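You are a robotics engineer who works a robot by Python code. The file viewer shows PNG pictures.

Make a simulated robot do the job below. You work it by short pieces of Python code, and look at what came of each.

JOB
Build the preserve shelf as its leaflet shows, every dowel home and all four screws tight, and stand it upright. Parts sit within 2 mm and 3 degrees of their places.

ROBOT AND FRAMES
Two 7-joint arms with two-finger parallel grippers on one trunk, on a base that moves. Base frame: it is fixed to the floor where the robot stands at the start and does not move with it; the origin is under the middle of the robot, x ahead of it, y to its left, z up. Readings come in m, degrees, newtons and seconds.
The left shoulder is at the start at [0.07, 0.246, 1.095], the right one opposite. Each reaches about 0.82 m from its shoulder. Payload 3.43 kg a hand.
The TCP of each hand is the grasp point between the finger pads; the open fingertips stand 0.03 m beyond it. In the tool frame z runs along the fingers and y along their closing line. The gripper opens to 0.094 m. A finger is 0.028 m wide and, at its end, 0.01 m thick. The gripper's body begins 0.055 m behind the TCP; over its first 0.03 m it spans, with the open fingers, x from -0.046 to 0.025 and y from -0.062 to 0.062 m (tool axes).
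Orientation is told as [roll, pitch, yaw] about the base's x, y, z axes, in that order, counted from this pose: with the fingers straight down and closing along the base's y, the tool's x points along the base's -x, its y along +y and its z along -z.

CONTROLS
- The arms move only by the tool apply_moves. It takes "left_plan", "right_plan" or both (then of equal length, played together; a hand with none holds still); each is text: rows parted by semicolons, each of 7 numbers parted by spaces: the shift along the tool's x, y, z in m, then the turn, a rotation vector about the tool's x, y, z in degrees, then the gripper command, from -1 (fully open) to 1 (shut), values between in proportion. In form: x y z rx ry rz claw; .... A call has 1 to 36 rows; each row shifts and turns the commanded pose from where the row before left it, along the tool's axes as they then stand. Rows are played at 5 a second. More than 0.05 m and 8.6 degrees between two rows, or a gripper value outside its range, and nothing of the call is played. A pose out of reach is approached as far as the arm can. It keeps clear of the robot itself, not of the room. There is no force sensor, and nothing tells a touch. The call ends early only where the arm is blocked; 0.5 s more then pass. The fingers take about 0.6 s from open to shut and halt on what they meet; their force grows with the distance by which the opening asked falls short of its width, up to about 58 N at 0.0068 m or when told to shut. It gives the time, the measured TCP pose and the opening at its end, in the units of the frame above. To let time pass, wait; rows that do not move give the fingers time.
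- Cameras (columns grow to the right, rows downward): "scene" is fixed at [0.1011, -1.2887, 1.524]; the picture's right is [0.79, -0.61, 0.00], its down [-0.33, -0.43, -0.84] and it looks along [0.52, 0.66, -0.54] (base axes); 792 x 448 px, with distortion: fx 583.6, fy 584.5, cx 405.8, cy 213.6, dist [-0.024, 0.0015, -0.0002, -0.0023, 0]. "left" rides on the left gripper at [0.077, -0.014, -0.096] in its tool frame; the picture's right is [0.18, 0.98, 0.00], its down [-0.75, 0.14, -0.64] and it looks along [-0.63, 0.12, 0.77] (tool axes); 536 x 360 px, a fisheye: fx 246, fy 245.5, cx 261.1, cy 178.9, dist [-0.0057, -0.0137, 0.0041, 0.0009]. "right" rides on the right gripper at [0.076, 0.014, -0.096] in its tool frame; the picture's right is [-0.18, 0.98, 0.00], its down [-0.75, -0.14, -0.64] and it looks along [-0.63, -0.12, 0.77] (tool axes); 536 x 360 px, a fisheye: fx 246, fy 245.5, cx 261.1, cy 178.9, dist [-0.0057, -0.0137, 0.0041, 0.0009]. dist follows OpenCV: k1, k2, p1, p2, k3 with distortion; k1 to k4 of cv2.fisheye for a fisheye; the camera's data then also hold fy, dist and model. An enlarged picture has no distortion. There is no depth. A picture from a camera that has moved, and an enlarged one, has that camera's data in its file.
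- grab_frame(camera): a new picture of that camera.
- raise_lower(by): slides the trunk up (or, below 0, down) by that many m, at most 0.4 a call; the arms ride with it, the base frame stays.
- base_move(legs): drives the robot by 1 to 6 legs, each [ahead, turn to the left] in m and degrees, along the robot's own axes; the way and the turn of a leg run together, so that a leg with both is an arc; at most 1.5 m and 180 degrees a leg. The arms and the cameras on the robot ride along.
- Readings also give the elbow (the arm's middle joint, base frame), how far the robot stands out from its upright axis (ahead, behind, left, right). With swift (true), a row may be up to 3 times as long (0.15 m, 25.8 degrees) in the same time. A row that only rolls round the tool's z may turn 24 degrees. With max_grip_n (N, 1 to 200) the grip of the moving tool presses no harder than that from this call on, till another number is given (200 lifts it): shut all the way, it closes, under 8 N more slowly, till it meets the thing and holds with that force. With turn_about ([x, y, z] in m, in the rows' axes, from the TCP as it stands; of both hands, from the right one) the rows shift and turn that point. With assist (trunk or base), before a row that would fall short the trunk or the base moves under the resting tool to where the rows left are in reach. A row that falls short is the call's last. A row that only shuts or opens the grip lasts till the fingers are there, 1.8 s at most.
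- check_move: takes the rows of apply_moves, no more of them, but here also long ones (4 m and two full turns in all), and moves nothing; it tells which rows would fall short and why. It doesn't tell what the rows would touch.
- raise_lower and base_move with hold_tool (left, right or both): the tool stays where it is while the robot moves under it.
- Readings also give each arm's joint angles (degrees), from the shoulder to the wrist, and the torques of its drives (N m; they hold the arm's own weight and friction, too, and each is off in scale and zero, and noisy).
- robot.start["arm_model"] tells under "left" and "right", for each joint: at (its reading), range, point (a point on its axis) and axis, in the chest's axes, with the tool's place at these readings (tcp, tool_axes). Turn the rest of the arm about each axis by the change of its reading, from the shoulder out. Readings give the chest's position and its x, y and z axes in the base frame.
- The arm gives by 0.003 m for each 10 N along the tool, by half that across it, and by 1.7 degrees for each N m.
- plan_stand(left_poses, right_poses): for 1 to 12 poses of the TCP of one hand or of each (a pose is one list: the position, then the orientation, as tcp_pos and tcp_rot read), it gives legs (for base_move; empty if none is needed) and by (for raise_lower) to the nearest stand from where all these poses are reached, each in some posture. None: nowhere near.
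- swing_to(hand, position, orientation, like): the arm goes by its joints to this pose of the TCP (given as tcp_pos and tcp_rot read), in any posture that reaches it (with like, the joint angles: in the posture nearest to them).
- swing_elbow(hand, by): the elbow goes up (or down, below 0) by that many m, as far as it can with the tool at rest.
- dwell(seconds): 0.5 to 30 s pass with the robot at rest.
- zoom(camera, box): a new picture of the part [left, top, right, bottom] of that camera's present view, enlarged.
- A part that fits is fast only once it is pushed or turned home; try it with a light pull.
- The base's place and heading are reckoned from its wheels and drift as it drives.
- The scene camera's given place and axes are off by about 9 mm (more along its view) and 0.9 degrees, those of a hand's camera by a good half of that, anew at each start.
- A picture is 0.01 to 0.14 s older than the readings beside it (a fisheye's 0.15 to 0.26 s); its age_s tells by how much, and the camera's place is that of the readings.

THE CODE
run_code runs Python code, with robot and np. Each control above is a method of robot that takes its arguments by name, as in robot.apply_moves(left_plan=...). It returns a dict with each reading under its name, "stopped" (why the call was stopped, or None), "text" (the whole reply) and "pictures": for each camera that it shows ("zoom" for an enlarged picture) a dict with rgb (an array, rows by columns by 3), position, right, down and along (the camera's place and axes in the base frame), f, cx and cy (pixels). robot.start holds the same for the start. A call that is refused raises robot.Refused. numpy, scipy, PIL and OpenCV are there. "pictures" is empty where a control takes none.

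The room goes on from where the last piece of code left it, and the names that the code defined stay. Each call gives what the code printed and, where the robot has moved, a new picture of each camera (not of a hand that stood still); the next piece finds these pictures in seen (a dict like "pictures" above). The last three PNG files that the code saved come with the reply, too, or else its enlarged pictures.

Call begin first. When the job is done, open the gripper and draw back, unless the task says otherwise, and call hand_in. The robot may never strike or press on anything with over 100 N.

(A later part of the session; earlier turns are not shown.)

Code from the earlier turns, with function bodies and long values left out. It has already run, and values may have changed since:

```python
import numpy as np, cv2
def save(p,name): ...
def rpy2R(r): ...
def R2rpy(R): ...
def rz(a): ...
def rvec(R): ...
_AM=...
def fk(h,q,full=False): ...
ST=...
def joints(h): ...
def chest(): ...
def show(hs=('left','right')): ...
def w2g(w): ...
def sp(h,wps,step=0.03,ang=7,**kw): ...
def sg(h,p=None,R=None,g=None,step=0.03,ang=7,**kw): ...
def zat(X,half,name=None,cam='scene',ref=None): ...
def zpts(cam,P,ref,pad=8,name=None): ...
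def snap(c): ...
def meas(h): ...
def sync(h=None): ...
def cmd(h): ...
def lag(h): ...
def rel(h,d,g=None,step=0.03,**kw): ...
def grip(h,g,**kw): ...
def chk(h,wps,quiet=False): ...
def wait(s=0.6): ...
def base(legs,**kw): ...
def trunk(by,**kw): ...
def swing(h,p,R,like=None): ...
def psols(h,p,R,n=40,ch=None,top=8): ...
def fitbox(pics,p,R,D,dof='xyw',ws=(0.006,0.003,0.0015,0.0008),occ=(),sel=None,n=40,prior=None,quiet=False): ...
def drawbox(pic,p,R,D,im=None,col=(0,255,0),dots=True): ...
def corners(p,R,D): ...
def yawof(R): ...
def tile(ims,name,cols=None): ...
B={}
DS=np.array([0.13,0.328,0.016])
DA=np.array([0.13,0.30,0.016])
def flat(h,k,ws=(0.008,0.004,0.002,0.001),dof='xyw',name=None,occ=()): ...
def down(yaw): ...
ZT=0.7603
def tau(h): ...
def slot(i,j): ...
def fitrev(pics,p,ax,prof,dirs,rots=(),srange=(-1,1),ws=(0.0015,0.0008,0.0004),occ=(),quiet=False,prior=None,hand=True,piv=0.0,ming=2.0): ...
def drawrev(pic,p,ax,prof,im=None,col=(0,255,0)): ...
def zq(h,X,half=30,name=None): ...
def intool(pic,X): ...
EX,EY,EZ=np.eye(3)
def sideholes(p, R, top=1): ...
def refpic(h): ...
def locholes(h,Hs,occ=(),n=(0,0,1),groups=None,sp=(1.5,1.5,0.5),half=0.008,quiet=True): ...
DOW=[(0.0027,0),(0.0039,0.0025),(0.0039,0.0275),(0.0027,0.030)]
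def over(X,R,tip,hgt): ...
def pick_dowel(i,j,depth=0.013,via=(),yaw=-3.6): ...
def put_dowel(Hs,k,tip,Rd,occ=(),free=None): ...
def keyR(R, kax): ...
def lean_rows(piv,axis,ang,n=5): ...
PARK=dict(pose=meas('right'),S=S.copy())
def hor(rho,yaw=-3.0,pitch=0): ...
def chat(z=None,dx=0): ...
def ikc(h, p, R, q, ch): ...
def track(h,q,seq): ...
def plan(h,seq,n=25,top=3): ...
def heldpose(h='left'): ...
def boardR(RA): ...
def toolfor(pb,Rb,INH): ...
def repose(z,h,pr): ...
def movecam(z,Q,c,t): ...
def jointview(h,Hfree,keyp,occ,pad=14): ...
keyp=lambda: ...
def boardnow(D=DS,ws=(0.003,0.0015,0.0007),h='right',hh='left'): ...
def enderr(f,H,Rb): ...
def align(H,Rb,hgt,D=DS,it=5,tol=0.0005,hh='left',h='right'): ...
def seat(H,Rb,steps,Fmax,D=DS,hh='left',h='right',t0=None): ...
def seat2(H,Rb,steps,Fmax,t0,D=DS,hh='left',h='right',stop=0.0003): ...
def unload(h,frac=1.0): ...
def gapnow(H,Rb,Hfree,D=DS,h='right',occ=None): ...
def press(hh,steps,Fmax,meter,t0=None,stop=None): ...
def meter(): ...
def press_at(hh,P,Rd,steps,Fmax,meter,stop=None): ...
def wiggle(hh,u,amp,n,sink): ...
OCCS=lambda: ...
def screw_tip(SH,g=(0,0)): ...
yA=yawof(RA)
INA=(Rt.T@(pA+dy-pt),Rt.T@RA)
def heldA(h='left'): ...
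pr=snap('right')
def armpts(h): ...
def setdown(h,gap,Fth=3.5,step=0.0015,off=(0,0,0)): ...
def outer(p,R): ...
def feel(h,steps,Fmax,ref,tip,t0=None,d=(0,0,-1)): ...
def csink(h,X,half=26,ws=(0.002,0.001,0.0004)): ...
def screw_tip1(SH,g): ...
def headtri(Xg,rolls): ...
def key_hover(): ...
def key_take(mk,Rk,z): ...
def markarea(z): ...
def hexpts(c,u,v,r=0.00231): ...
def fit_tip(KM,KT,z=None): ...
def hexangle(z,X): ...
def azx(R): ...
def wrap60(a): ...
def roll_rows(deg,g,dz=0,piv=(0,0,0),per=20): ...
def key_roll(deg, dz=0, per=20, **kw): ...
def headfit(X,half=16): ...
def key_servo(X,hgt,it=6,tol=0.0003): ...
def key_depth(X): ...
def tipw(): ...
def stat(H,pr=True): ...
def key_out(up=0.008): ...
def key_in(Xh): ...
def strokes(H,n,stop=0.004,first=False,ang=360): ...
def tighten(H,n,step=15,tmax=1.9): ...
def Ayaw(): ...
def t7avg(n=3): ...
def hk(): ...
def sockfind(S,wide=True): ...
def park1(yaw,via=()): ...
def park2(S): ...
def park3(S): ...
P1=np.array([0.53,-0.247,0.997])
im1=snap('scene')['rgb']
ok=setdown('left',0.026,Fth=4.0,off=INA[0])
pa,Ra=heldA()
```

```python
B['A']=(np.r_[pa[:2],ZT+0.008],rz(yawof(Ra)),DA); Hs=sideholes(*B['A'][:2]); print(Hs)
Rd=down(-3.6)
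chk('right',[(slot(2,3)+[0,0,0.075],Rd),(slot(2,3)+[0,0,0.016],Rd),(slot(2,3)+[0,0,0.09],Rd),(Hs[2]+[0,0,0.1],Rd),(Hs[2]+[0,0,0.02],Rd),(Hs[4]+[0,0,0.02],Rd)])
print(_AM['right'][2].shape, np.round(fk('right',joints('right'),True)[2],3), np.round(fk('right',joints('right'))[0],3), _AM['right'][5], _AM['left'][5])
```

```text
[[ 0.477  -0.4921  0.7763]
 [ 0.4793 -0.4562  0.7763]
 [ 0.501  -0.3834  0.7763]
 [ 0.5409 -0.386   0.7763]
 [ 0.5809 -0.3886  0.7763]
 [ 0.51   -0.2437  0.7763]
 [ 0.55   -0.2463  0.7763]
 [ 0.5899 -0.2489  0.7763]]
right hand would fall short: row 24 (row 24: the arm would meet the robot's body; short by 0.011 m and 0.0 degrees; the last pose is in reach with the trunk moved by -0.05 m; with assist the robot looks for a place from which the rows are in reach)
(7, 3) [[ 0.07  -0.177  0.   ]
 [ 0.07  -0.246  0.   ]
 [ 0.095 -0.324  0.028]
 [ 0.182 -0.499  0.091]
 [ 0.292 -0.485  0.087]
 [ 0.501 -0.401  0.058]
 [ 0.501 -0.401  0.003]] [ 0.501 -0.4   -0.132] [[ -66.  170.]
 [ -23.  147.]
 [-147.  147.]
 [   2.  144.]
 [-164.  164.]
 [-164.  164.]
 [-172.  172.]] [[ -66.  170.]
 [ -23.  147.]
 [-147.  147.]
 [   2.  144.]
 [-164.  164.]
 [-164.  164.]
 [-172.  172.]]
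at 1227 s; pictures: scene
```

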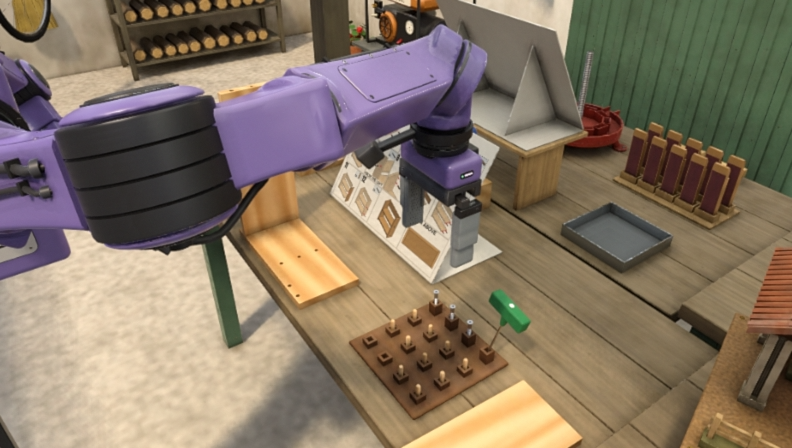

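```python
sp('left',[(np.array([0.42,-0.12,0.95]),None),(np.array([0.42,-0.02,1.02]),None)])
sg('right',[0.42,-0.70,1.10])
base([[0.11,0]])
def shelfbox(k=-0.14,p=None,R=None):
    p=B['A'][0] if p is None else p; R=B['A'][1] if R is None else R
    return (p+R@np.array([0,-(k+0.018),0.008+0.164]),boardR(R),DS)
sg('right',[0.545,-0.43,0.93],Rd,settle=0.6); show()
OCC=[shelfbox()]
im=flat('right','A',occ=OCC,name='c.png')
```

```text
base [0.1318, -0.4335, -2.3] out [0.464, 0.272, 0.594, 0.571]
left [0.5325, -0.0237, 1.0209] [142.0, -89.8, -145.7] w 0.0502 q [32.8, 107.8, 86.5, 130.6, -100.7, 73.1, -45.5] el [0.1868, 0.0992, 1.2971]
right [0.5465, -0.4306, 0.931] [0.1, -0.2, -3.5] w 0.0899 q [107.9, 4.5, 51.4, 99.2, -58.4, -60.6, 100.9] el [0.4756, -0.6937, 1.3215]
base [0.1318, -0.4335, -2.3] chest [0.1323, -0.4327, 1.2484] t 1237.0
fit n=211 inl=0.99 rms=0.132 sd [0.0138 0.0261 0.01  ]
A [ 0.5427 -0.3715  0.7683] yaw -3.64
at 1237 s; pictures: scene, right, left, c.png
```

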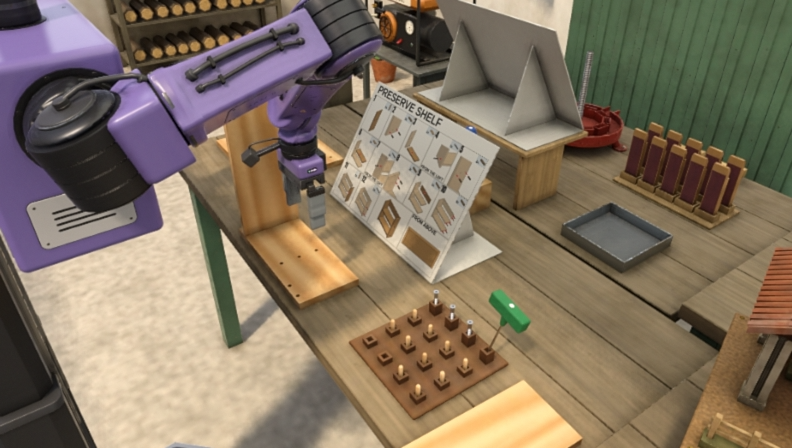

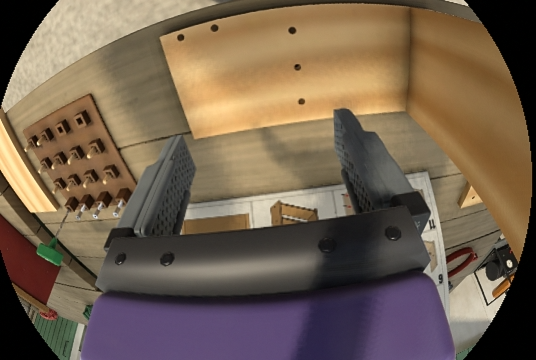

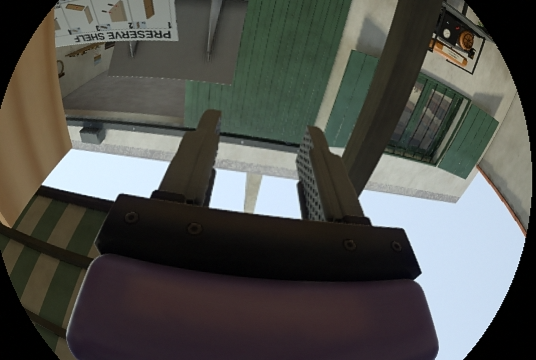

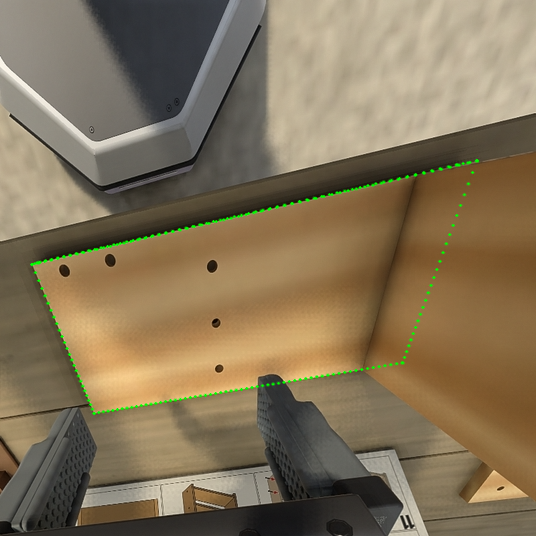

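```python
Hs=sideholes(*B['A'][:2])
DIN=pick_dowel(2,2,via=[(np.array([0.56,-0.70,0.93]),Rd,w2g(0.028))]); print(DIN)
sp('right',[(np.array([0.57,-0.68,0.90]),None),(over(Hs[4],Rd,DIN,0.06),Rd),(over(Hs[4],Rd,DIN,0.02),Rd,None,0.015)],settle=0.6)
tile(ST.ims,'a.png')
```

```text
rev n=70 inl=0.97 rms=0.080 moved [ 0.9734 -0.6506]
dowel in tool [-0.5401 -0.337  16.2463]
[-0.0005  0.      0.0462]
at 1251 s; pictures: scene, right, a.png
```

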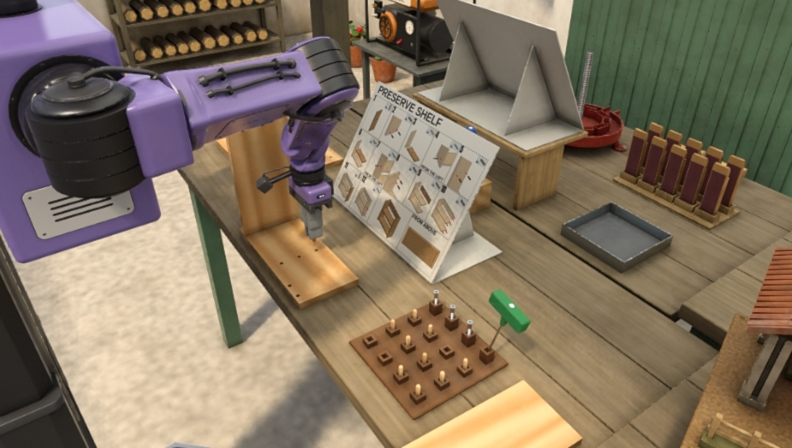

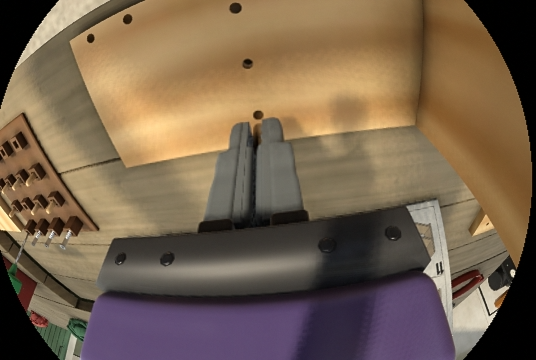

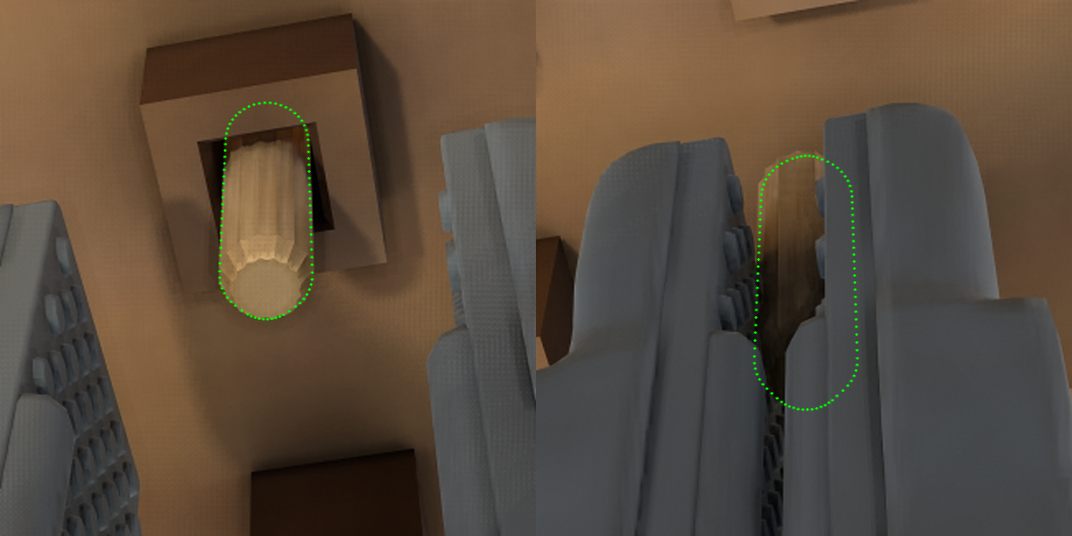

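```python
r=put_dowel(Hs,4,DIN,Rd,OCC,free=[0,1,2,3,4]); print(r)
wait(0.5); z=zq('right',Hs[4]+[0,0,0.01],30); save(drawrev(z,Hs[4]+[0,0,0.019],-EZ,DOW),'c.png')
```

```text
holes 3 of 3 corr [-0.3858 -0.3233 -0.4007  0.0063 -0.0174  0.0403] maxres 0.01
 err [  0.5209  -1.1706 -19.2508]
 err [0.5748 0.0956 1.2182]
 err [-0.4859  0.6479  0.169 ]
 err [-0.4018  0.5776  0.2061]
 err [ 0.3183 -0.2191  0.521 ]
  cmd -7.0 tip [ 1.03 -0.18 -4.12] F [ 1.3 -0.9  4.2]
  cmd -9.0 tip [ 1.   -0.23 -8.61] F [-0.3  0.2 10.8]
  cmd -15.0 tip [  1.02  -0.23 -11.59] F [-1.2 -0.7 18.6]
  cmd -9.0 tip [-0.36 -1.67 19.38] F [-5.1 -4.4 20.4]
  cmd -15.0 tip [-0.37 -1.65 19.02] F [-4.5 -7.3 31.4]
19.024974923789962
at 1270 s; pictures: scene, right, c.png
```

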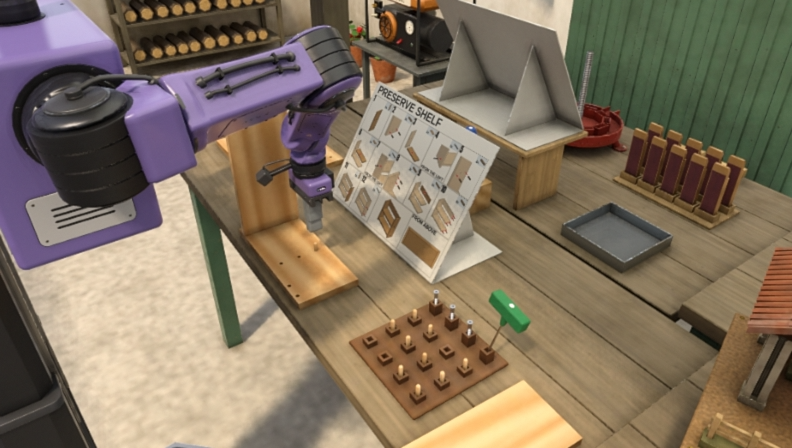

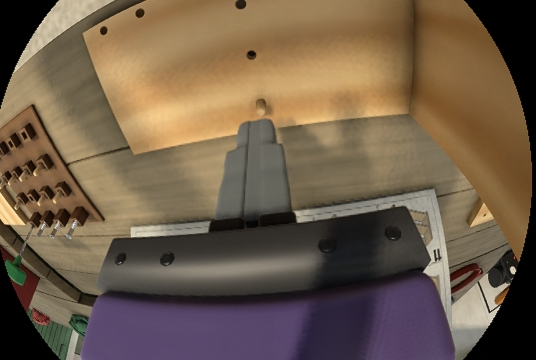

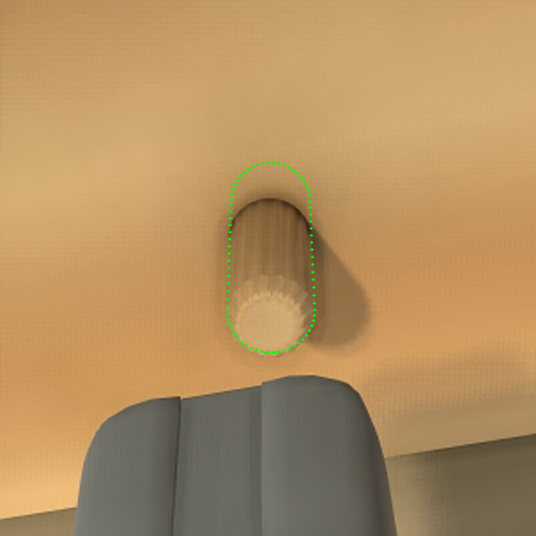

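```python
X=slot(2,3)
sp('right',[(np.array([0.57,-0.45,0.92]),Rd),(np.array([0.57,-0.78,0.92]),Rd,w2g(0.028)),(X+[0,0,0.075],Rd),(X+[0,0,0.055],Rd,None,0.01)],settle=0.6)
z=zat(X+[0.02,0,0.09],80); save(z,'c.png'); print(meas('right')[0],PARK['pose'][0])
```

```text
[ 0.6062 -0.8227  0.8519] [ 0.6743 -0.8521  0.9017]
at 1275 s; pictures: scene, right, left, c.png
```

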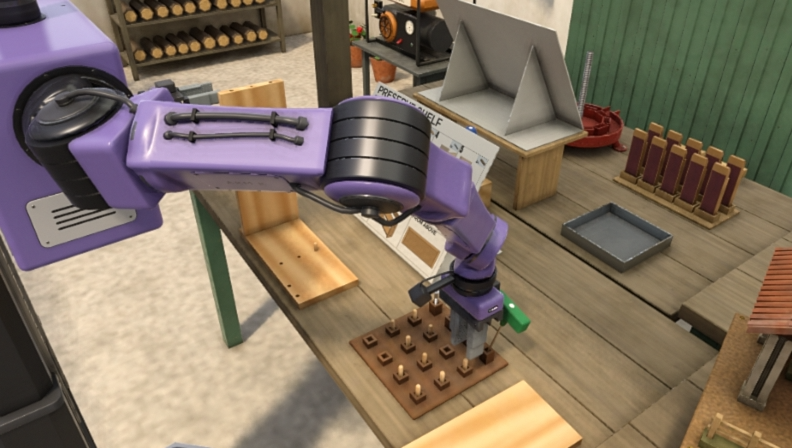

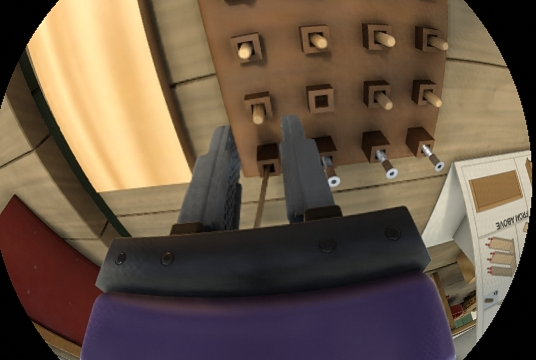

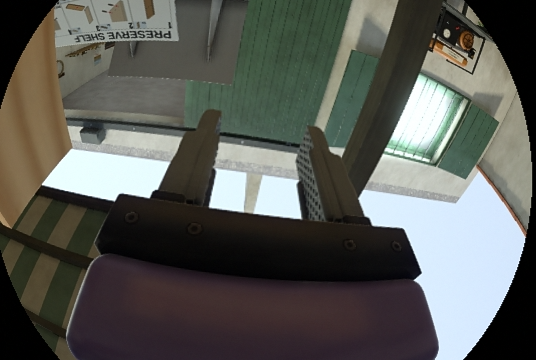

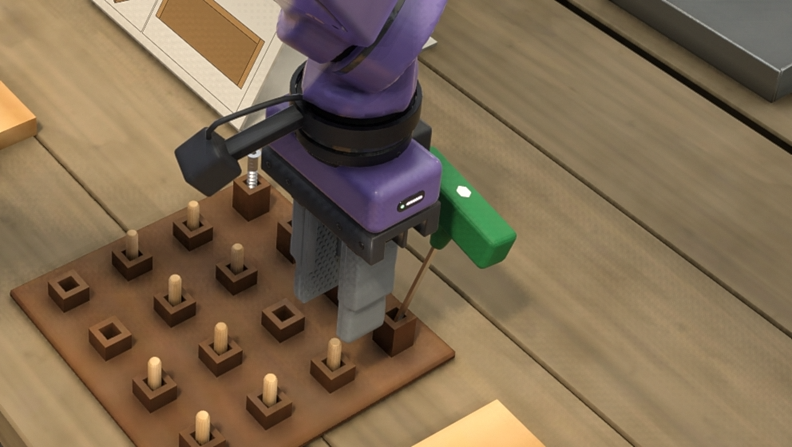

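```python
DIN=pick_dowel(2,3); print(DIN)
sp('right',[(np.array([0.55,-0.78,0.90]),None),(over(Hs[2],Rd,DIN,0.07),Rd),(over(Hs[2],Rd,DIN,0.02),Rd,None,0.015)],settle=0.6)
tile(ST.ims,'a.png')
```

```text
rev n=70 inl=0.96 rms=0.073 moved [-0.7544  0.1112]
dowel in tool [-0.8743 -0.3124 16.3232]
[-0.0009  0.      0.0463]
at 1288 s; pictures: scene, right, a.png
```

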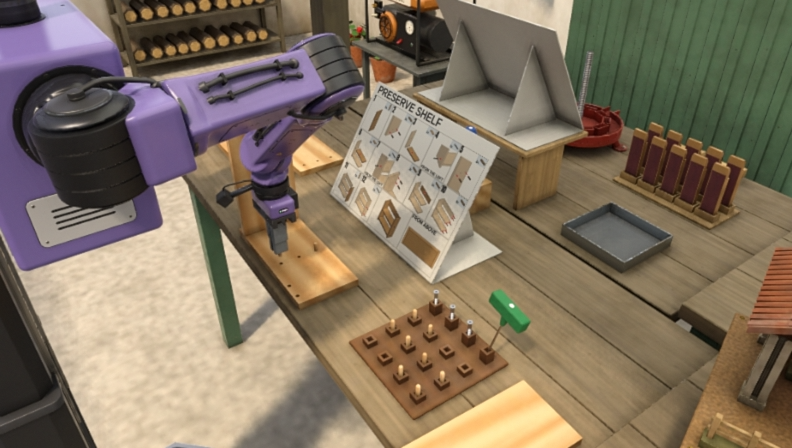

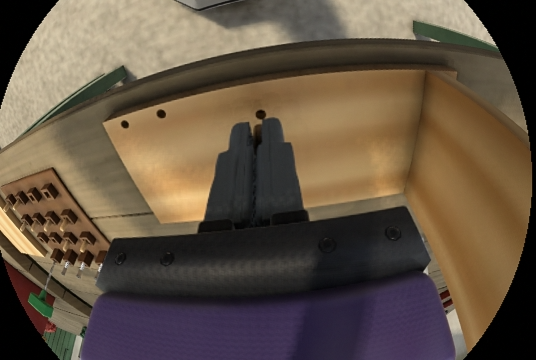

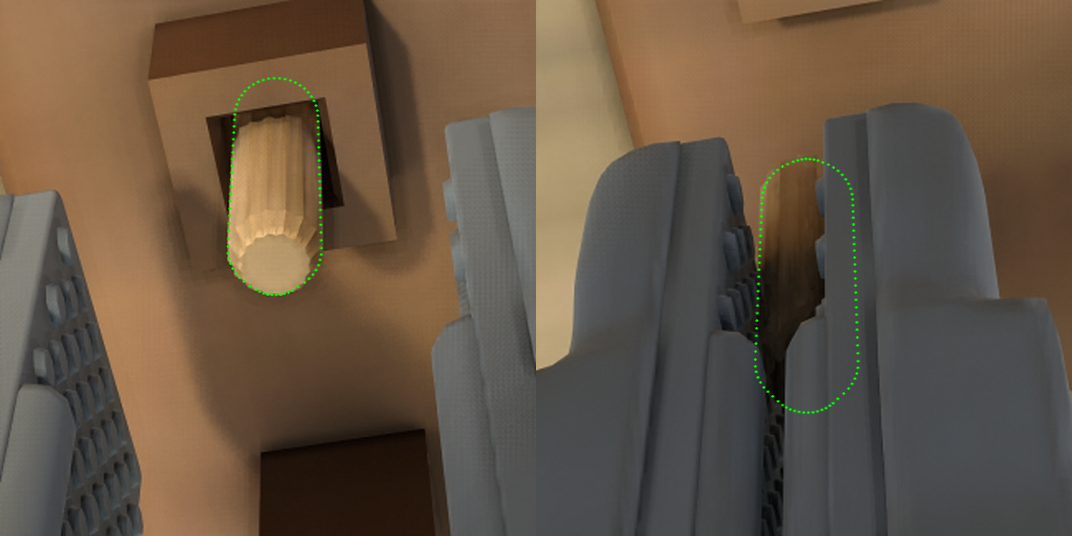

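```python
r=put_dowel(Hs,2,DIN,Rd,OCC,free=[0,1,2]); print(r)
sg('right',[0.54,-0.47,0.90],down(20),-1,settle=0.6)
z=zpts('right',np.r_[Hs[[2,4]],Hs[[2,4]]+[0,0,0.02]],refpic('right'),18); pr=locholes('right',Hs[[0,1,3]],OCC,quiet=False)
z=repose(z,'right',pr)
im=None
for k in (2,4):
    p_,_=fitrev([z],Hs[k]+[0,0,0.019],-EZ,DOW,[EZ],srange=(-1,0.004)); print(k,(p_-Hs[k])*1000); im=drawrev(z,p_,-EZ,DOW,im)
save(im,'c.png')
```

```text
holes 2 of 2 corr [-0.2568 -1.2623 -0.28    0.0092 -0.003   0.0805] maxres 0.03
 err [ -1.0964   1.0504 -16.4512]
 err [-0.397  -0.9878 -0.4535]
 err [-0.4391  0.2582  0.0607]
 err [-0.5092  0.165  -0.0294]
 err [ 0.9095 -0.0104 -0.2563]
  cmd -7.0 tip [ 1.11 -0.25 -5.02] F [ 0.4 -0.7 -0.8]
  cmd -9.0 tip [  1.42  -0.59 -11.  ] F [-0.1  0.2  3.1]
  cmd -15.0 tip [  1.15  -0.38 -14.69] F [ 0.6 -1.8 12.3]
  cmd -9.0 tip [ 4.04  0.11 20.72] F [-1.6 -1.9 22.9]
Traceback (most recent call last):
  File "code139", line 1, in <module>
    r=put_dowel(Hs,2,DIN,Rd,OCC,free=[0,1,2]); print(r)
TypeError: cannot unpack non-iterable NoneType object
at 1305 s; pictures: scene, right, left, 2113_zoom.png, 2124_zoom.png, 2127_zoom.png
```

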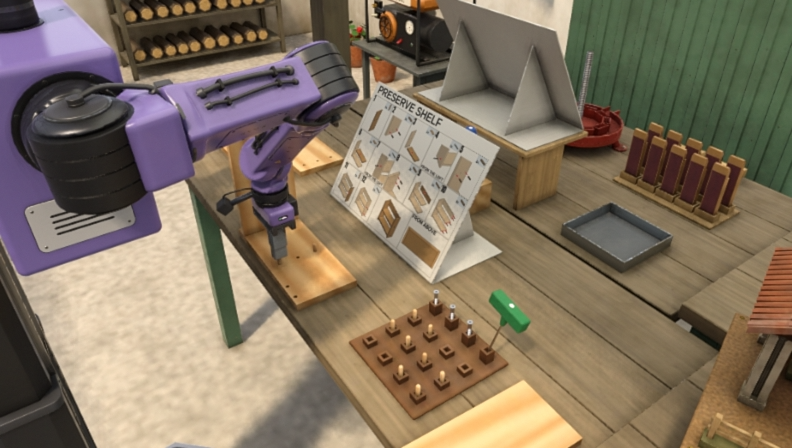

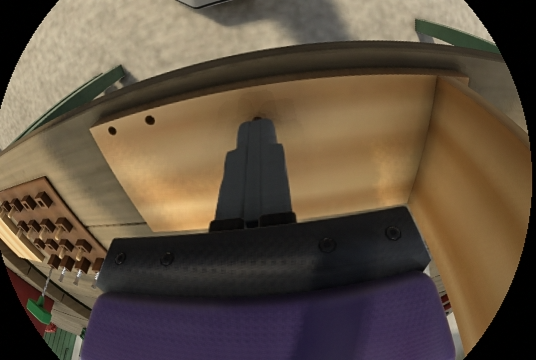

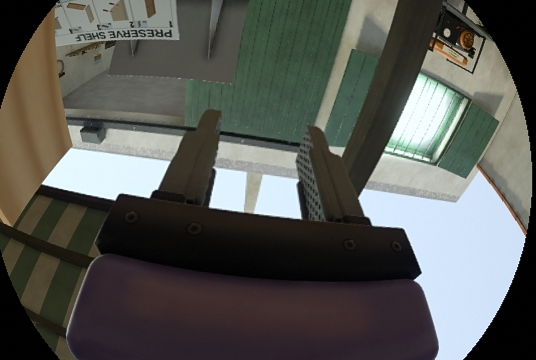

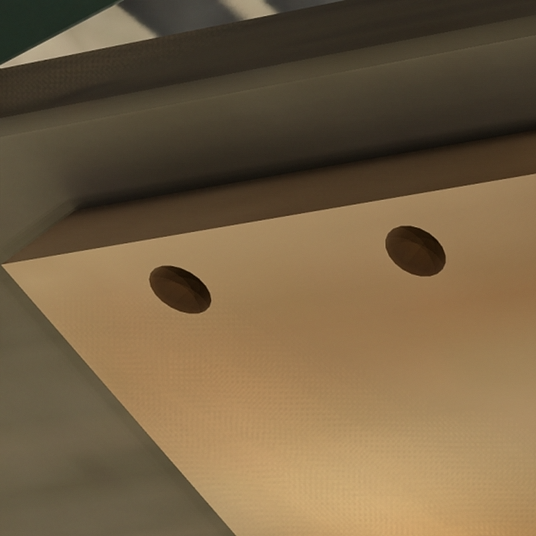

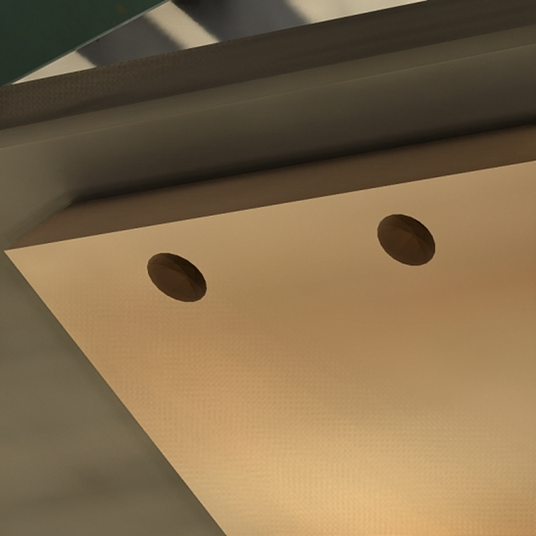

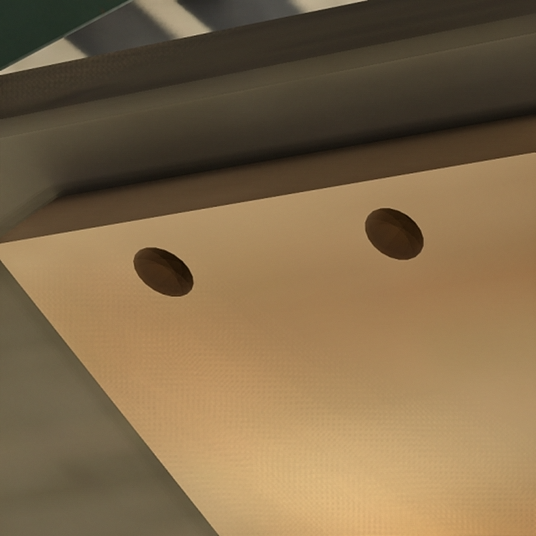

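```python
print(np.round(lag('right'),1)); rel('right',[0,0,0.05],step=0.01)
sg('right',[0.545,-0.43,0.90],down(0),-1,settle=0.6)
im0=flat('right','A',occ=OCC); Hs=sideholes(*B['A'][:2]); OCC=[shelfbox()]
def dowels_out(h,Hs,idx,free,out=0.019,occ=()):
    pr=locholes(h,Hs[free],occ,quiet=False); ims=[]
    for k in idx:
        z=repose(zpts(h,[Hs[k],Hs[k]+[0,0,out]],refpic(h),16),h,pr)
        p_,_=fitrev([z],Hs[k]+[0,0,out],-EZ,DOW,[EZ],srange=(-1,0.004),ws=(0.003,0.0015,0.0006)); print(k,(p_-Hs[k])*1000); ims.append(drawrev(z,p_,-EZ,DOW))
    return ims
ims=dowels_out('right',Hs,(2,4),[0,1,3],occ=OCC); tile([im0]+ims,'a.png')
```

```text
[  1.2  -0.8 -12.4   0.1   0.3   0.1]
fit n=211 inl=0.99 rms=0.062 sd [0.0051 0.0128 0.0034]
A [ 0.5398 -0.3718  0.7683] yaw -4.53 
holes 3 of 3 corr [-0.3346 -0.3674 -0.1915  0.0123 -0.0062  0.0176] maxres 0.01
rev n=45 inl=0.67 rms=0.111 moved [-2.9668]
2 [ 0.      0.     16.0332]
rev n=33 inl=0.73 rms=0.081 moved [0.0526]
4 [ 0.      0.     19.0526]
at 1309 s; pictures: scene, right, left, a.png
```

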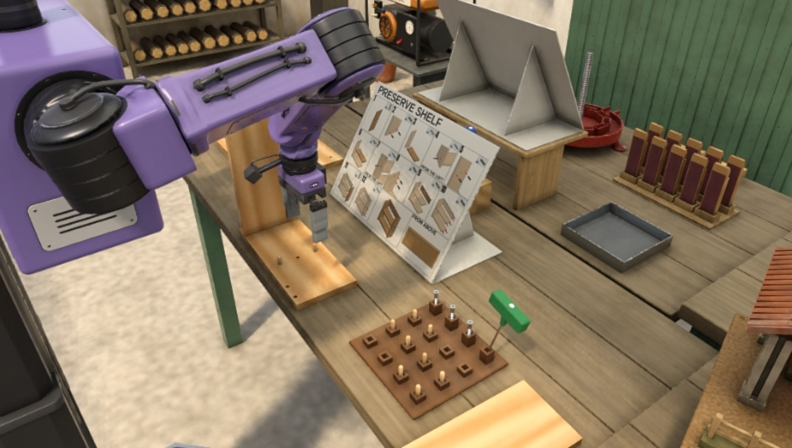

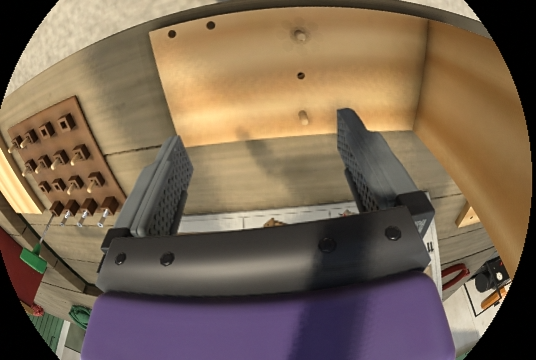

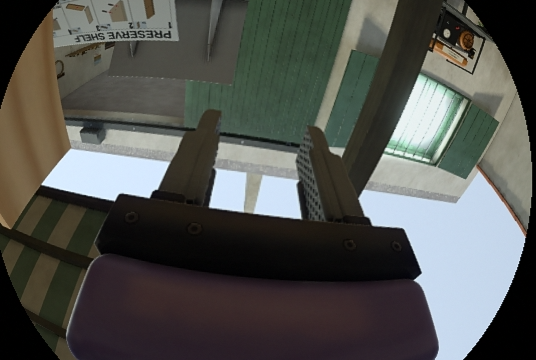

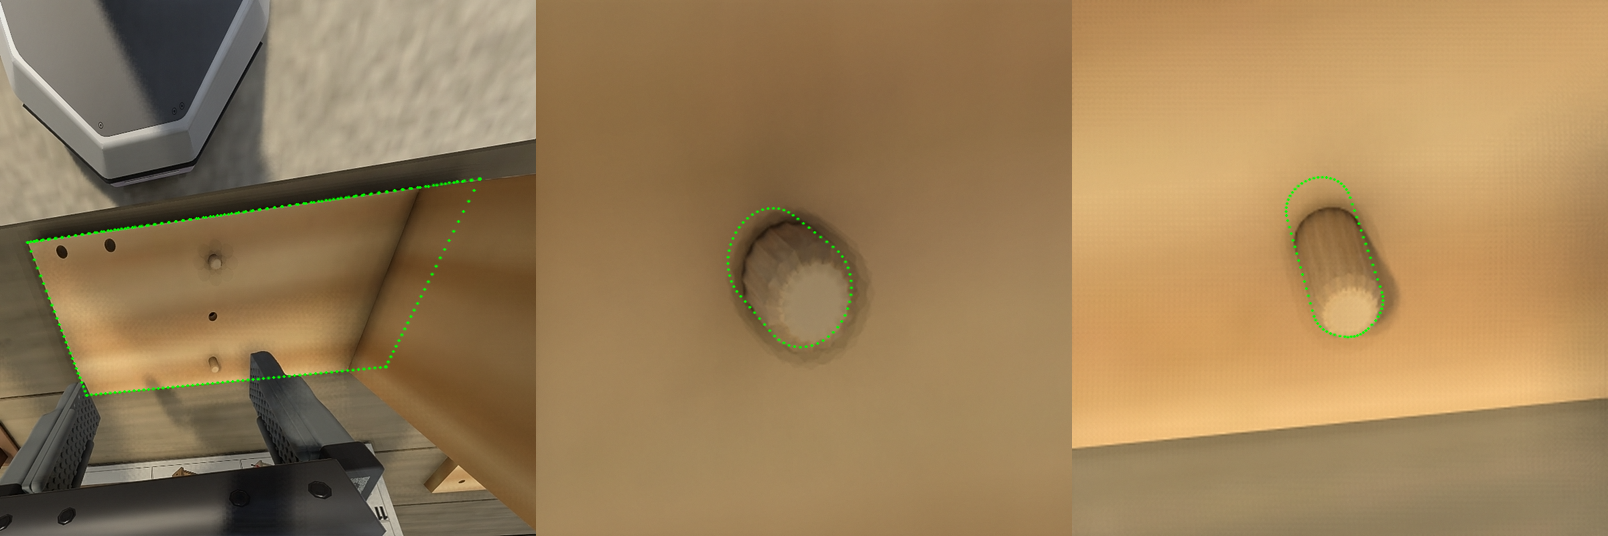

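```python
sg('right',[0.53,-0.525,0.865],rpy2R([0,-48,87]),settle=0.6); show(['right'])
ims=dowels_out('right',Hs,(2,4),[0,1,3],occ=OCC); tile(ims,'a.png')
```

```text
right [0.528, -0.5252, 0.8653] [0.2, -48.0, 87.1] w 0.0937 q [100.5, 31.8, 27.9, 107.0, -143.0, 19.7, 22.6] el [0.4428, -0.8323, 1.2735]
base [0.1318, -0.4335, -2.3] chest [0.1326, -0.4323, 1.2526] t 1312.7
holes 3 of 3 corr [ 0.1348 -0.1807  0.1358  0.0035  0.0093 -0.0201] maxres 0.00
rev n=45 inl=0.87 rms=0.066 moved [0.0674]
2 [ 0.      0.     19.0674]
rev n=44 inl=0.86 rms=0.088 moved [0.0408]
4 [ 0.      0.     19.0408]
at 1313 s; pictures: scene, right, a.png
```

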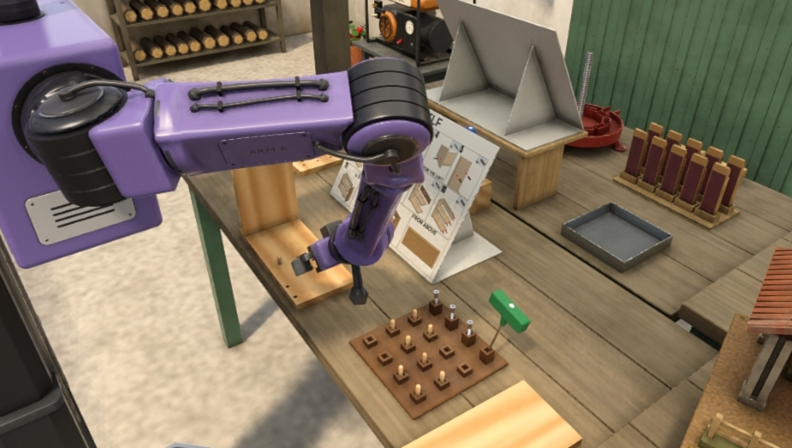

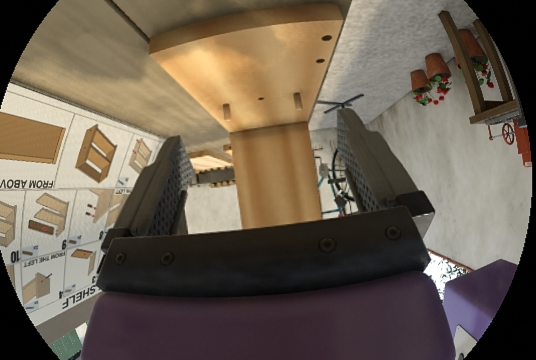

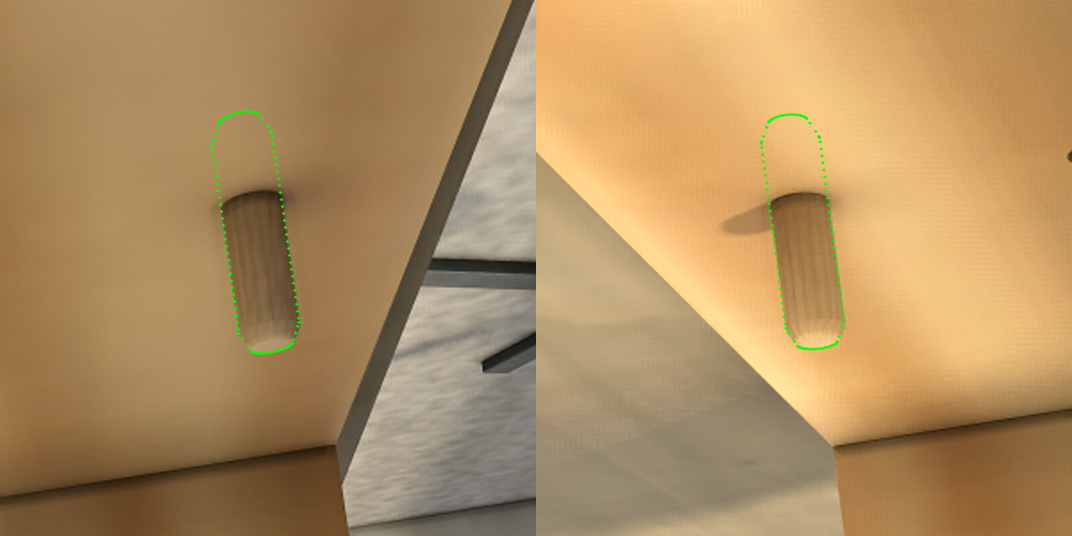

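```python
sp('right',[(np.array([0.53,-0.60,0.98]),rpy2R([0,-20,45])),(np.array([0.60,-0.90,1.02]),down(-5))])
base([[-0.12,0]])
sg('right',[0.49,-0.94,0.98],down(-5),settle=0.6); show()
im=flat('right','s2',name='c.png')
p,R,D=B['s2']; ys=yawof(R)+90; E=p-R[:,1]*0.164; print(ys,E)
for rho in (90,-90):
    Rg=hor(rho,ys); Pg=E+Rg[:,2]*0.012
    seq=[(Pg-Rg[:,2]*0.07,Rg,chat(1.15)),(Pg,Rg,chat(1.15)),(Pg+[0,0,0.35],Rg,chat(1.15)),(np.array([0.45,-0.80,1.25]),rz(0)@hor(rho,ys,90),chat(1.25)),(np.array([0.53,-0.55,1.18]),down(-4 if rho>0 else -4),chat(1.25)),(np.array([0.54,-0.39,1.15]),down(-4),chat(1.25))]
    print(rho); plan('right',seq)
```

```text
base [0.0082, -0.4287, -1.9] out [0.54, 0.272, 0.595, 0.528]
left [0.4085, -0.0161, 1.0199] [139.7, -89.9, -143.2] w 0.0502 q [32.7, 107.0, 86.1, 130.0, -101.0, 73.6, -45.8] el [0.0633, 0.105, 1.2975]
right [0.4903, -0.9391, 0.9798] [-0.2, -0.3, -5.1] w 0.0937 q [135.1, 49.0, 3.3, 85.1, -32.1, -59.2, 17.3] el [0.2211, -0.8982, 1.365]
base [0.0083, -0.4287, -1.9] chest [0.0107, -0.4266, 1.251] t 1321.5
fit n=234 inl=0.79 rms=0.159 sd [0.0334 0.026  0.0169]
s2 [ 0.4898 -0.9482  0.7683] yaw -96.19 
-6.19441988990792 [ 0.3268 -0.9305  0.7683]
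90
 marg -1 done 1/5 [   5   86   87  101 -120  108   40] -> [  12   84   91   98 -111   94   47]
 marg -1 done 1/5 [  31   85   59  101 -119  111   39] -> [  37   83   63   98 -110   98   46]
 marg -1 done 1/5 [ 117  102  -18  101 -123   95   46] -> [ 130  105  -19   98 -117   79   52]
-90
 marg -1 done 1/5 [120 100 -22 101 116 -97 104] -> [132 104 -22  98 110 -81  98]
 marg -1 done 1/5 [ -24   85  118  101  126 -105  108] -> [-13  83 117  98 122 -91 102]
 marg -1 done 1/5 [ 141   96  -46  101  124 -103  107] -> [145  99 -38  98 117 -87 100]
at 1321 s; pictures: scene, right, left, c.png
```

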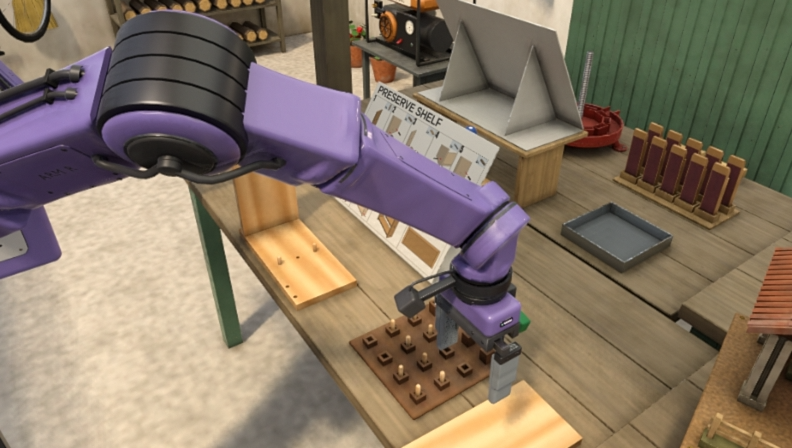

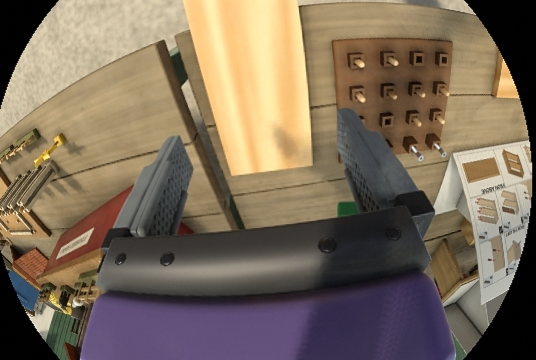

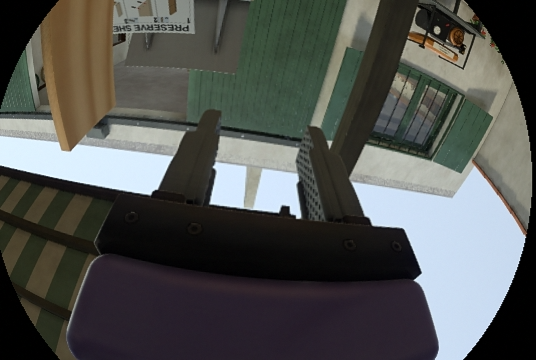

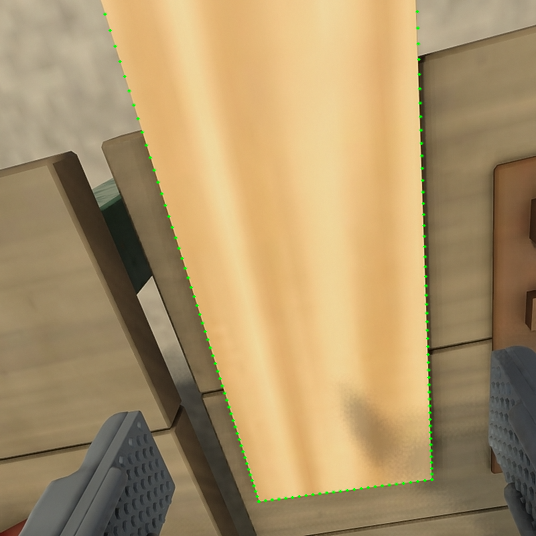

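```python
for rho,yaws in ((90,(-45,-4)),(-90,(45,-4)),(-90,(135,176))):
    Rg=hor(rho,ys); Pg=E+Rg[:,2]*0.012
    seq=[(Pg-Rg[:,2]*0.07,Rg,chat(1.15)),(Pg,Rg,chat(1.15)),(Pg+[0,0,0.10],Rg,chat(1.25)),(np.array([0.44,-0.94,1.05]),hor(rho,0,15),chat(1.25)),(np.array([0.48,-0.92,1.18]),hor(rho,0,55),chat(1.25)),(np.array([0.48,-0.88,1.25]),hor(rho,0,90),chat(1.25)),(np.array([0.51,-0.70,1.23]),down(yaws[0]),chat(1.25)),(np.array([0.53,-0.55,1.18]),down(yaws[1]),chat(1.25)),(np.array([0.54,-0.39,1.15]),down(yaws[1]),chat(1.25))]
    print(rho,R2rpy(hor(rho,0,90))); res=plan('right',seq,top=4)
    print(np.round(res[0][3]).astype(int))
```

```text
90 [  0.   0. -90.]
 marg 4 done 8/8 [ 153   95  -59  101  126 -105  -72] -> [138 -19  31  67  15 -82  63]
 marg -1 done 6/8 [ -21  -19 -114  101  -49  -78    6] -> [ -47  131 -119   94  -25 -115  121]
 marg -1 done 5/8 [ 34 -15 -57 101   3 145 102] -> [ 100  -22 -108   87 -158  147  141]
 marg -1 done 4/8 [ 132   97  -36  101 -121  101   43] -> [ 146  -12  -53  113 -117   64  160]
[[153  98 -47  98 119 -89 -79]
 [144  99 -37  98 116 -86 -80]
 [152  41 -43 122 141 -77 -62]
 [154  -6 -47 113  86 -54  15]
 [148 -11 -46  87  59 -93  71]
 [160 -16 -15  94  45 -84  51]
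 [154 -10  13  89  25 -75  38]
 [138 -19  31  67  15 -82  63]]
-90 [-0.  0. 90.]
 marg 4 done 8/8 [ -48   83  144  101 -121  101 -137] -> [ 112    1   74   67  -31 -103   95]
 marg -1 done 6/8 [ -29  -15 -124  101   99   69  -39] -> [ -49  131 -116   94   77  117  134]
 marg -1 done 5/8 [ 39 -11 -51 101 -15 158 -92] -> [ 132  -21  -68   87 -163  108   -4]
 marg -1 done 4/8 [  40  -10  -50  101  -56 -161 -133] -> [  72  -17 -121  113 -159 -152  -99]
[[ -32   81  138   98 -114   88 -131]
 [ -20   83  125   98 -113   90 -132]
 [   0  122  126  122  -84   52 -109]
 [  44  105  143  113  -65  -69  -58]
 [ 103   69  105   87  -16 -160   -2]
 [ 115   52   86   94  -26 -131   44]
 [ 118   30   73   89  -32 -107   91]
 [ 112    1   74   67  -31 -103   95]]
-90 [-0.  0. 90.]
 marg -1 done 5/8 [ 36 -13 -54 101  -4 150 -84] -> [ 100  -22 -109   87 -159  148  -40]
 marg -1 done 5/8 [ 40 -10 -50 101 -19 161 -96] -> [ 132  -21  -68   87 -163  108   -4]
 marg -1 done 5/8 [ 167   95  -74  101 -120  106 -139] -> [ 132  -21  -68   87 -163  108   -4]
 marg -1 done 5/8 [  74   54   -6  101 -124  161 -165] -> [ 132  -21  -68   87 -163  108   -4]
[[  46  -12  -54   98   -7  140  -82]
 [  46  -12  -54   98   -7  140  -82]
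 [  70  -19  -77  122  -42  135  -62]
 [  78  -20 -115  113 -106  143  -44]
 [ 100  -22 -109   87 -159  148  -40]]
at 1321 s; pictures: none, as the robot has not moved
```

```python
Rg=hor(90,ys); Pg=E+Rg[:,2]*0.012
S_=psols('right',Pg-Rg[:,2]*0.07,Rg,n=80,ch=chat(1.15),top=20)
print(); S2_=psols('right',Pg-Rg[:,2]*0.07+[0,0,0.1],Rg,n=40,ch=chat(1.25),top=0)
print(fk('right',joints('right'),True)[2][3], np.array(ST.r['right_elbow'])-chest()[0])
```

```text
[  36   85   55  101 -119  111   39] marg 43 elbow [ 0.09 -0.53 -0.05]
[  54   83   34  101 -119  115   37] marg 43 elbow [ 0.1  -0.53 -0.05]
[  -4   86   96  101 -120  107   41] marg 43 elbow [ 0.07 -0.53 -0.05]
[125  99 -28 101 119 -99 -75] marg 43 elbow [ 0.04 -0.53 -0.05]
[  13   86   79  101 -120  109   40] marg 43 elbow [ 0.08 -0.53 -0.05]
[114 104 -13 101 111 -92 -78] marg 43 elbow [ 0.01 -0.52 -0.06]
[ 117  102  -17  101 -123   95   46] marg 41 elbow [ 0.02 -0.53 -0.06]
[  70   76   13  101 -118  125   33] marg 39 elbow [ 0.13 -0.53 -0.05]
[  -6   86   98  101  128 -107  -71] marg 36 elbow [ 0.07 -0.53 -0.05]
[110 114  -2 101  97 -81 -80] marg 33 elbow [-0.03 -0.51 -0.07]
[ 141   96  -46  101  124 -103  -73] marg 29 elbow [ 0.05 -0.53 -0.05]
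[  50   83   39  101  136 -114  -67] marg 28 elbow [ 0.09 -0.53 -0.05]
[  68   78   17  101  146 -122  -62] marg 18 elbow [ 0.12 -0.53 -0.05]
[ -36   84  131  101  124 -104  -73] marg 16 elbow [ 0.06 -0.53 -0.05]
[ 113  134   10  101 -144   62   69] marg 13 elbow [-0.1  -0.46 -0.1 ]
[ -42   -4 -137  101  125   55  134] marg 10 elbow [-0.11 -0.25 -0.23]
[ 31 -17 -60 101  10 140 107] marg 6 elbow [ 0.2  -0.19 -0.25]
[ 40 -10 -50 101 -18 160  85] marg 4 elbow [ 0.24 -0.22 -0.23]
[ -48    3 -143  101  -14  -50  -27] marg 4 elbow [-0.13 -0.28 -0.21]
[116 144  15 101  54 -54 -72] marg 3 elbow [-0.12 -0.42 -0.12]

[ 0.2258 -0.4635  0.1148] [ 0.2104 -0.4716  0.114 ]
at 1321 s; pictures: none, as the robot has not moved
```

```python
sg('right',[0.42,-0.94,1.10],down(-40),w2g(0.05))
swing('right',np.array([0.29,-0.925,0.93]),Rg,like=[135,90,-35,110,125,-95,-70]); show(['right'])
trunk(-0.09)
sg('right',Pg-Rg[:,2]*0.065,Rg,settle=0.6); show(['right'])
z=zpts('right',np.array([E+R[:,0]*s*0.065+[0,0,t*0.008] for s in(-1,1) for t in(-1,1)]),refpic('right'),25)
f=fitbox([z],*B['s2'],dof='xyzw',ws=(0.004,0.002,0.001),prior=[3,3,3,.1,.1,.5]); print((f[0]-B['s2'][0])*1000,yawof(f[1])); save(drawbox(z,*f),'c.png')
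```

```text
right [0.2909, -0.9245, 0.9293] [90.0, 0.0, -96.4] w 0.0506 q [135.1, 80.1, -43.2, 112.6, 138.1, -111.8, -69.0] el [0.0996, -0.9664, 1.2623]
base [0.0083, -0.4287, -1.9] chest [0.0101, -0.4283, 1.2548] t 1327.2
chest [0.0093, -0.4268, 1.1643]
right [0.2745, -0.9243, 0.7674] [89.9, 0.1, -96.5] w 0.0506 q [135.1, 101.2, -36.1, 97.6, 117.0, -96.7, -75.6] el [0.0266, -0.9552, 1.0946]
base [0.0083, -0.4287, -1.9] chest [0.0092, -0.4268, 1.1642] t 1331.1
fit n=507 inl=0.90 rms=0.086 sd [0.1268 0.0196 0.0074 0.0049]
[ 2.5848 -0.3108  0.1528] -96.16383962103586
at 1331 s; pictures: scene, right, left, c.png
```

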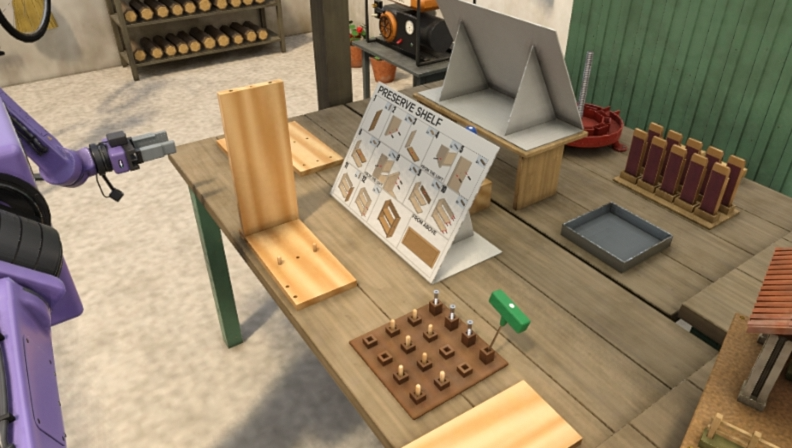

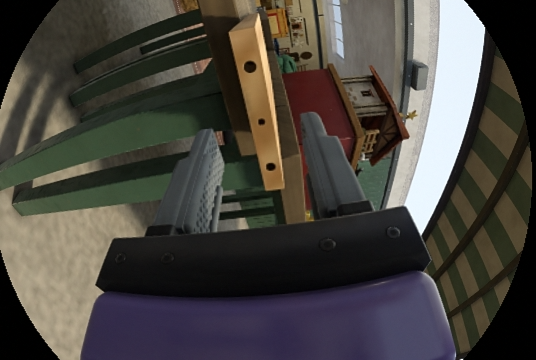

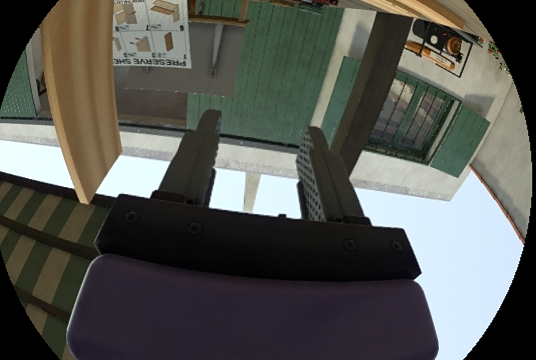

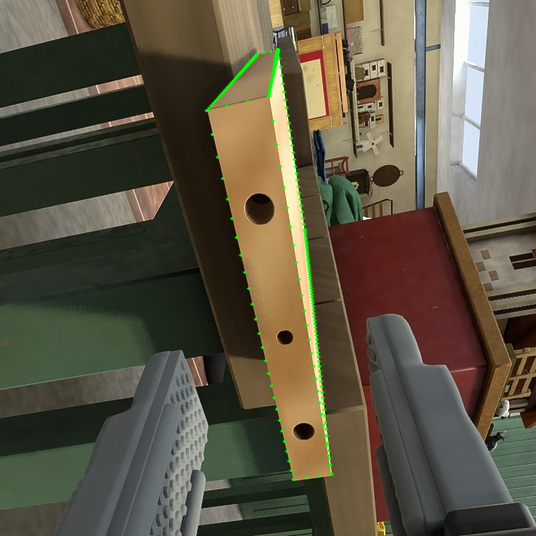

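```python
B['s2']=f; p,R,D=f; ys=yawof(R)+90; E=p-R[:,1]*0.164; Rg=hor(90,ys); Pg=E+Rg[:,2]*0.020
corr=cmd('right')[0]-z['tp']
sg('right',Pg+corr,Rg,step=0.015,settle=0.5,free=False); print(np.round(lag('right'),1))
grip('right',w2g(0.028)); grip('right',1,settle=0.6); pt,Rt=meas('right'); print('w',ST.r['right_width'],np.round(lag('right'),1))
INR=(Rt.T@(p-pt),Rt.T@R); print(INR[0])
rel('right',[0,0,0.03],step=0.006,settle=0.6)
pt,Rt=meas('right'); z=zpts('right',corners(pt+Rt@INR[0],Rt@INR[1],DS),refpic('right'),12)
f=fitbox([z],pt+Rt@INR[0],Rt@INR[1],DS,dof='xyzuvw',ws=(0.005,0.002,0.001),prior=[3,3,3,1,1,1]); print(intool(z,f[0]),rvec(z['tR'].T@f[1]@INR[1].T)); save(drawbox(z,*f),'c.png')
```

```text
[-0.6 -0.2  0.9  0.  -0.  -0.3]
w 0.0199 [-0.7 -0.6  0.8 -0.1 -0.1 -0.3]
[-0.0012  0.0004  0.144 ]
fit n=354 inl=0.88 rms=0.106 sd [0.1744 0.0293 0.0214 0.0173 0.0101 0.0081]
[-0.001  -0.0002  0.1422] [ 0.3345  0.0144 -0.3779]
at 1337 s; pictures: scene, right, left, c.png
```

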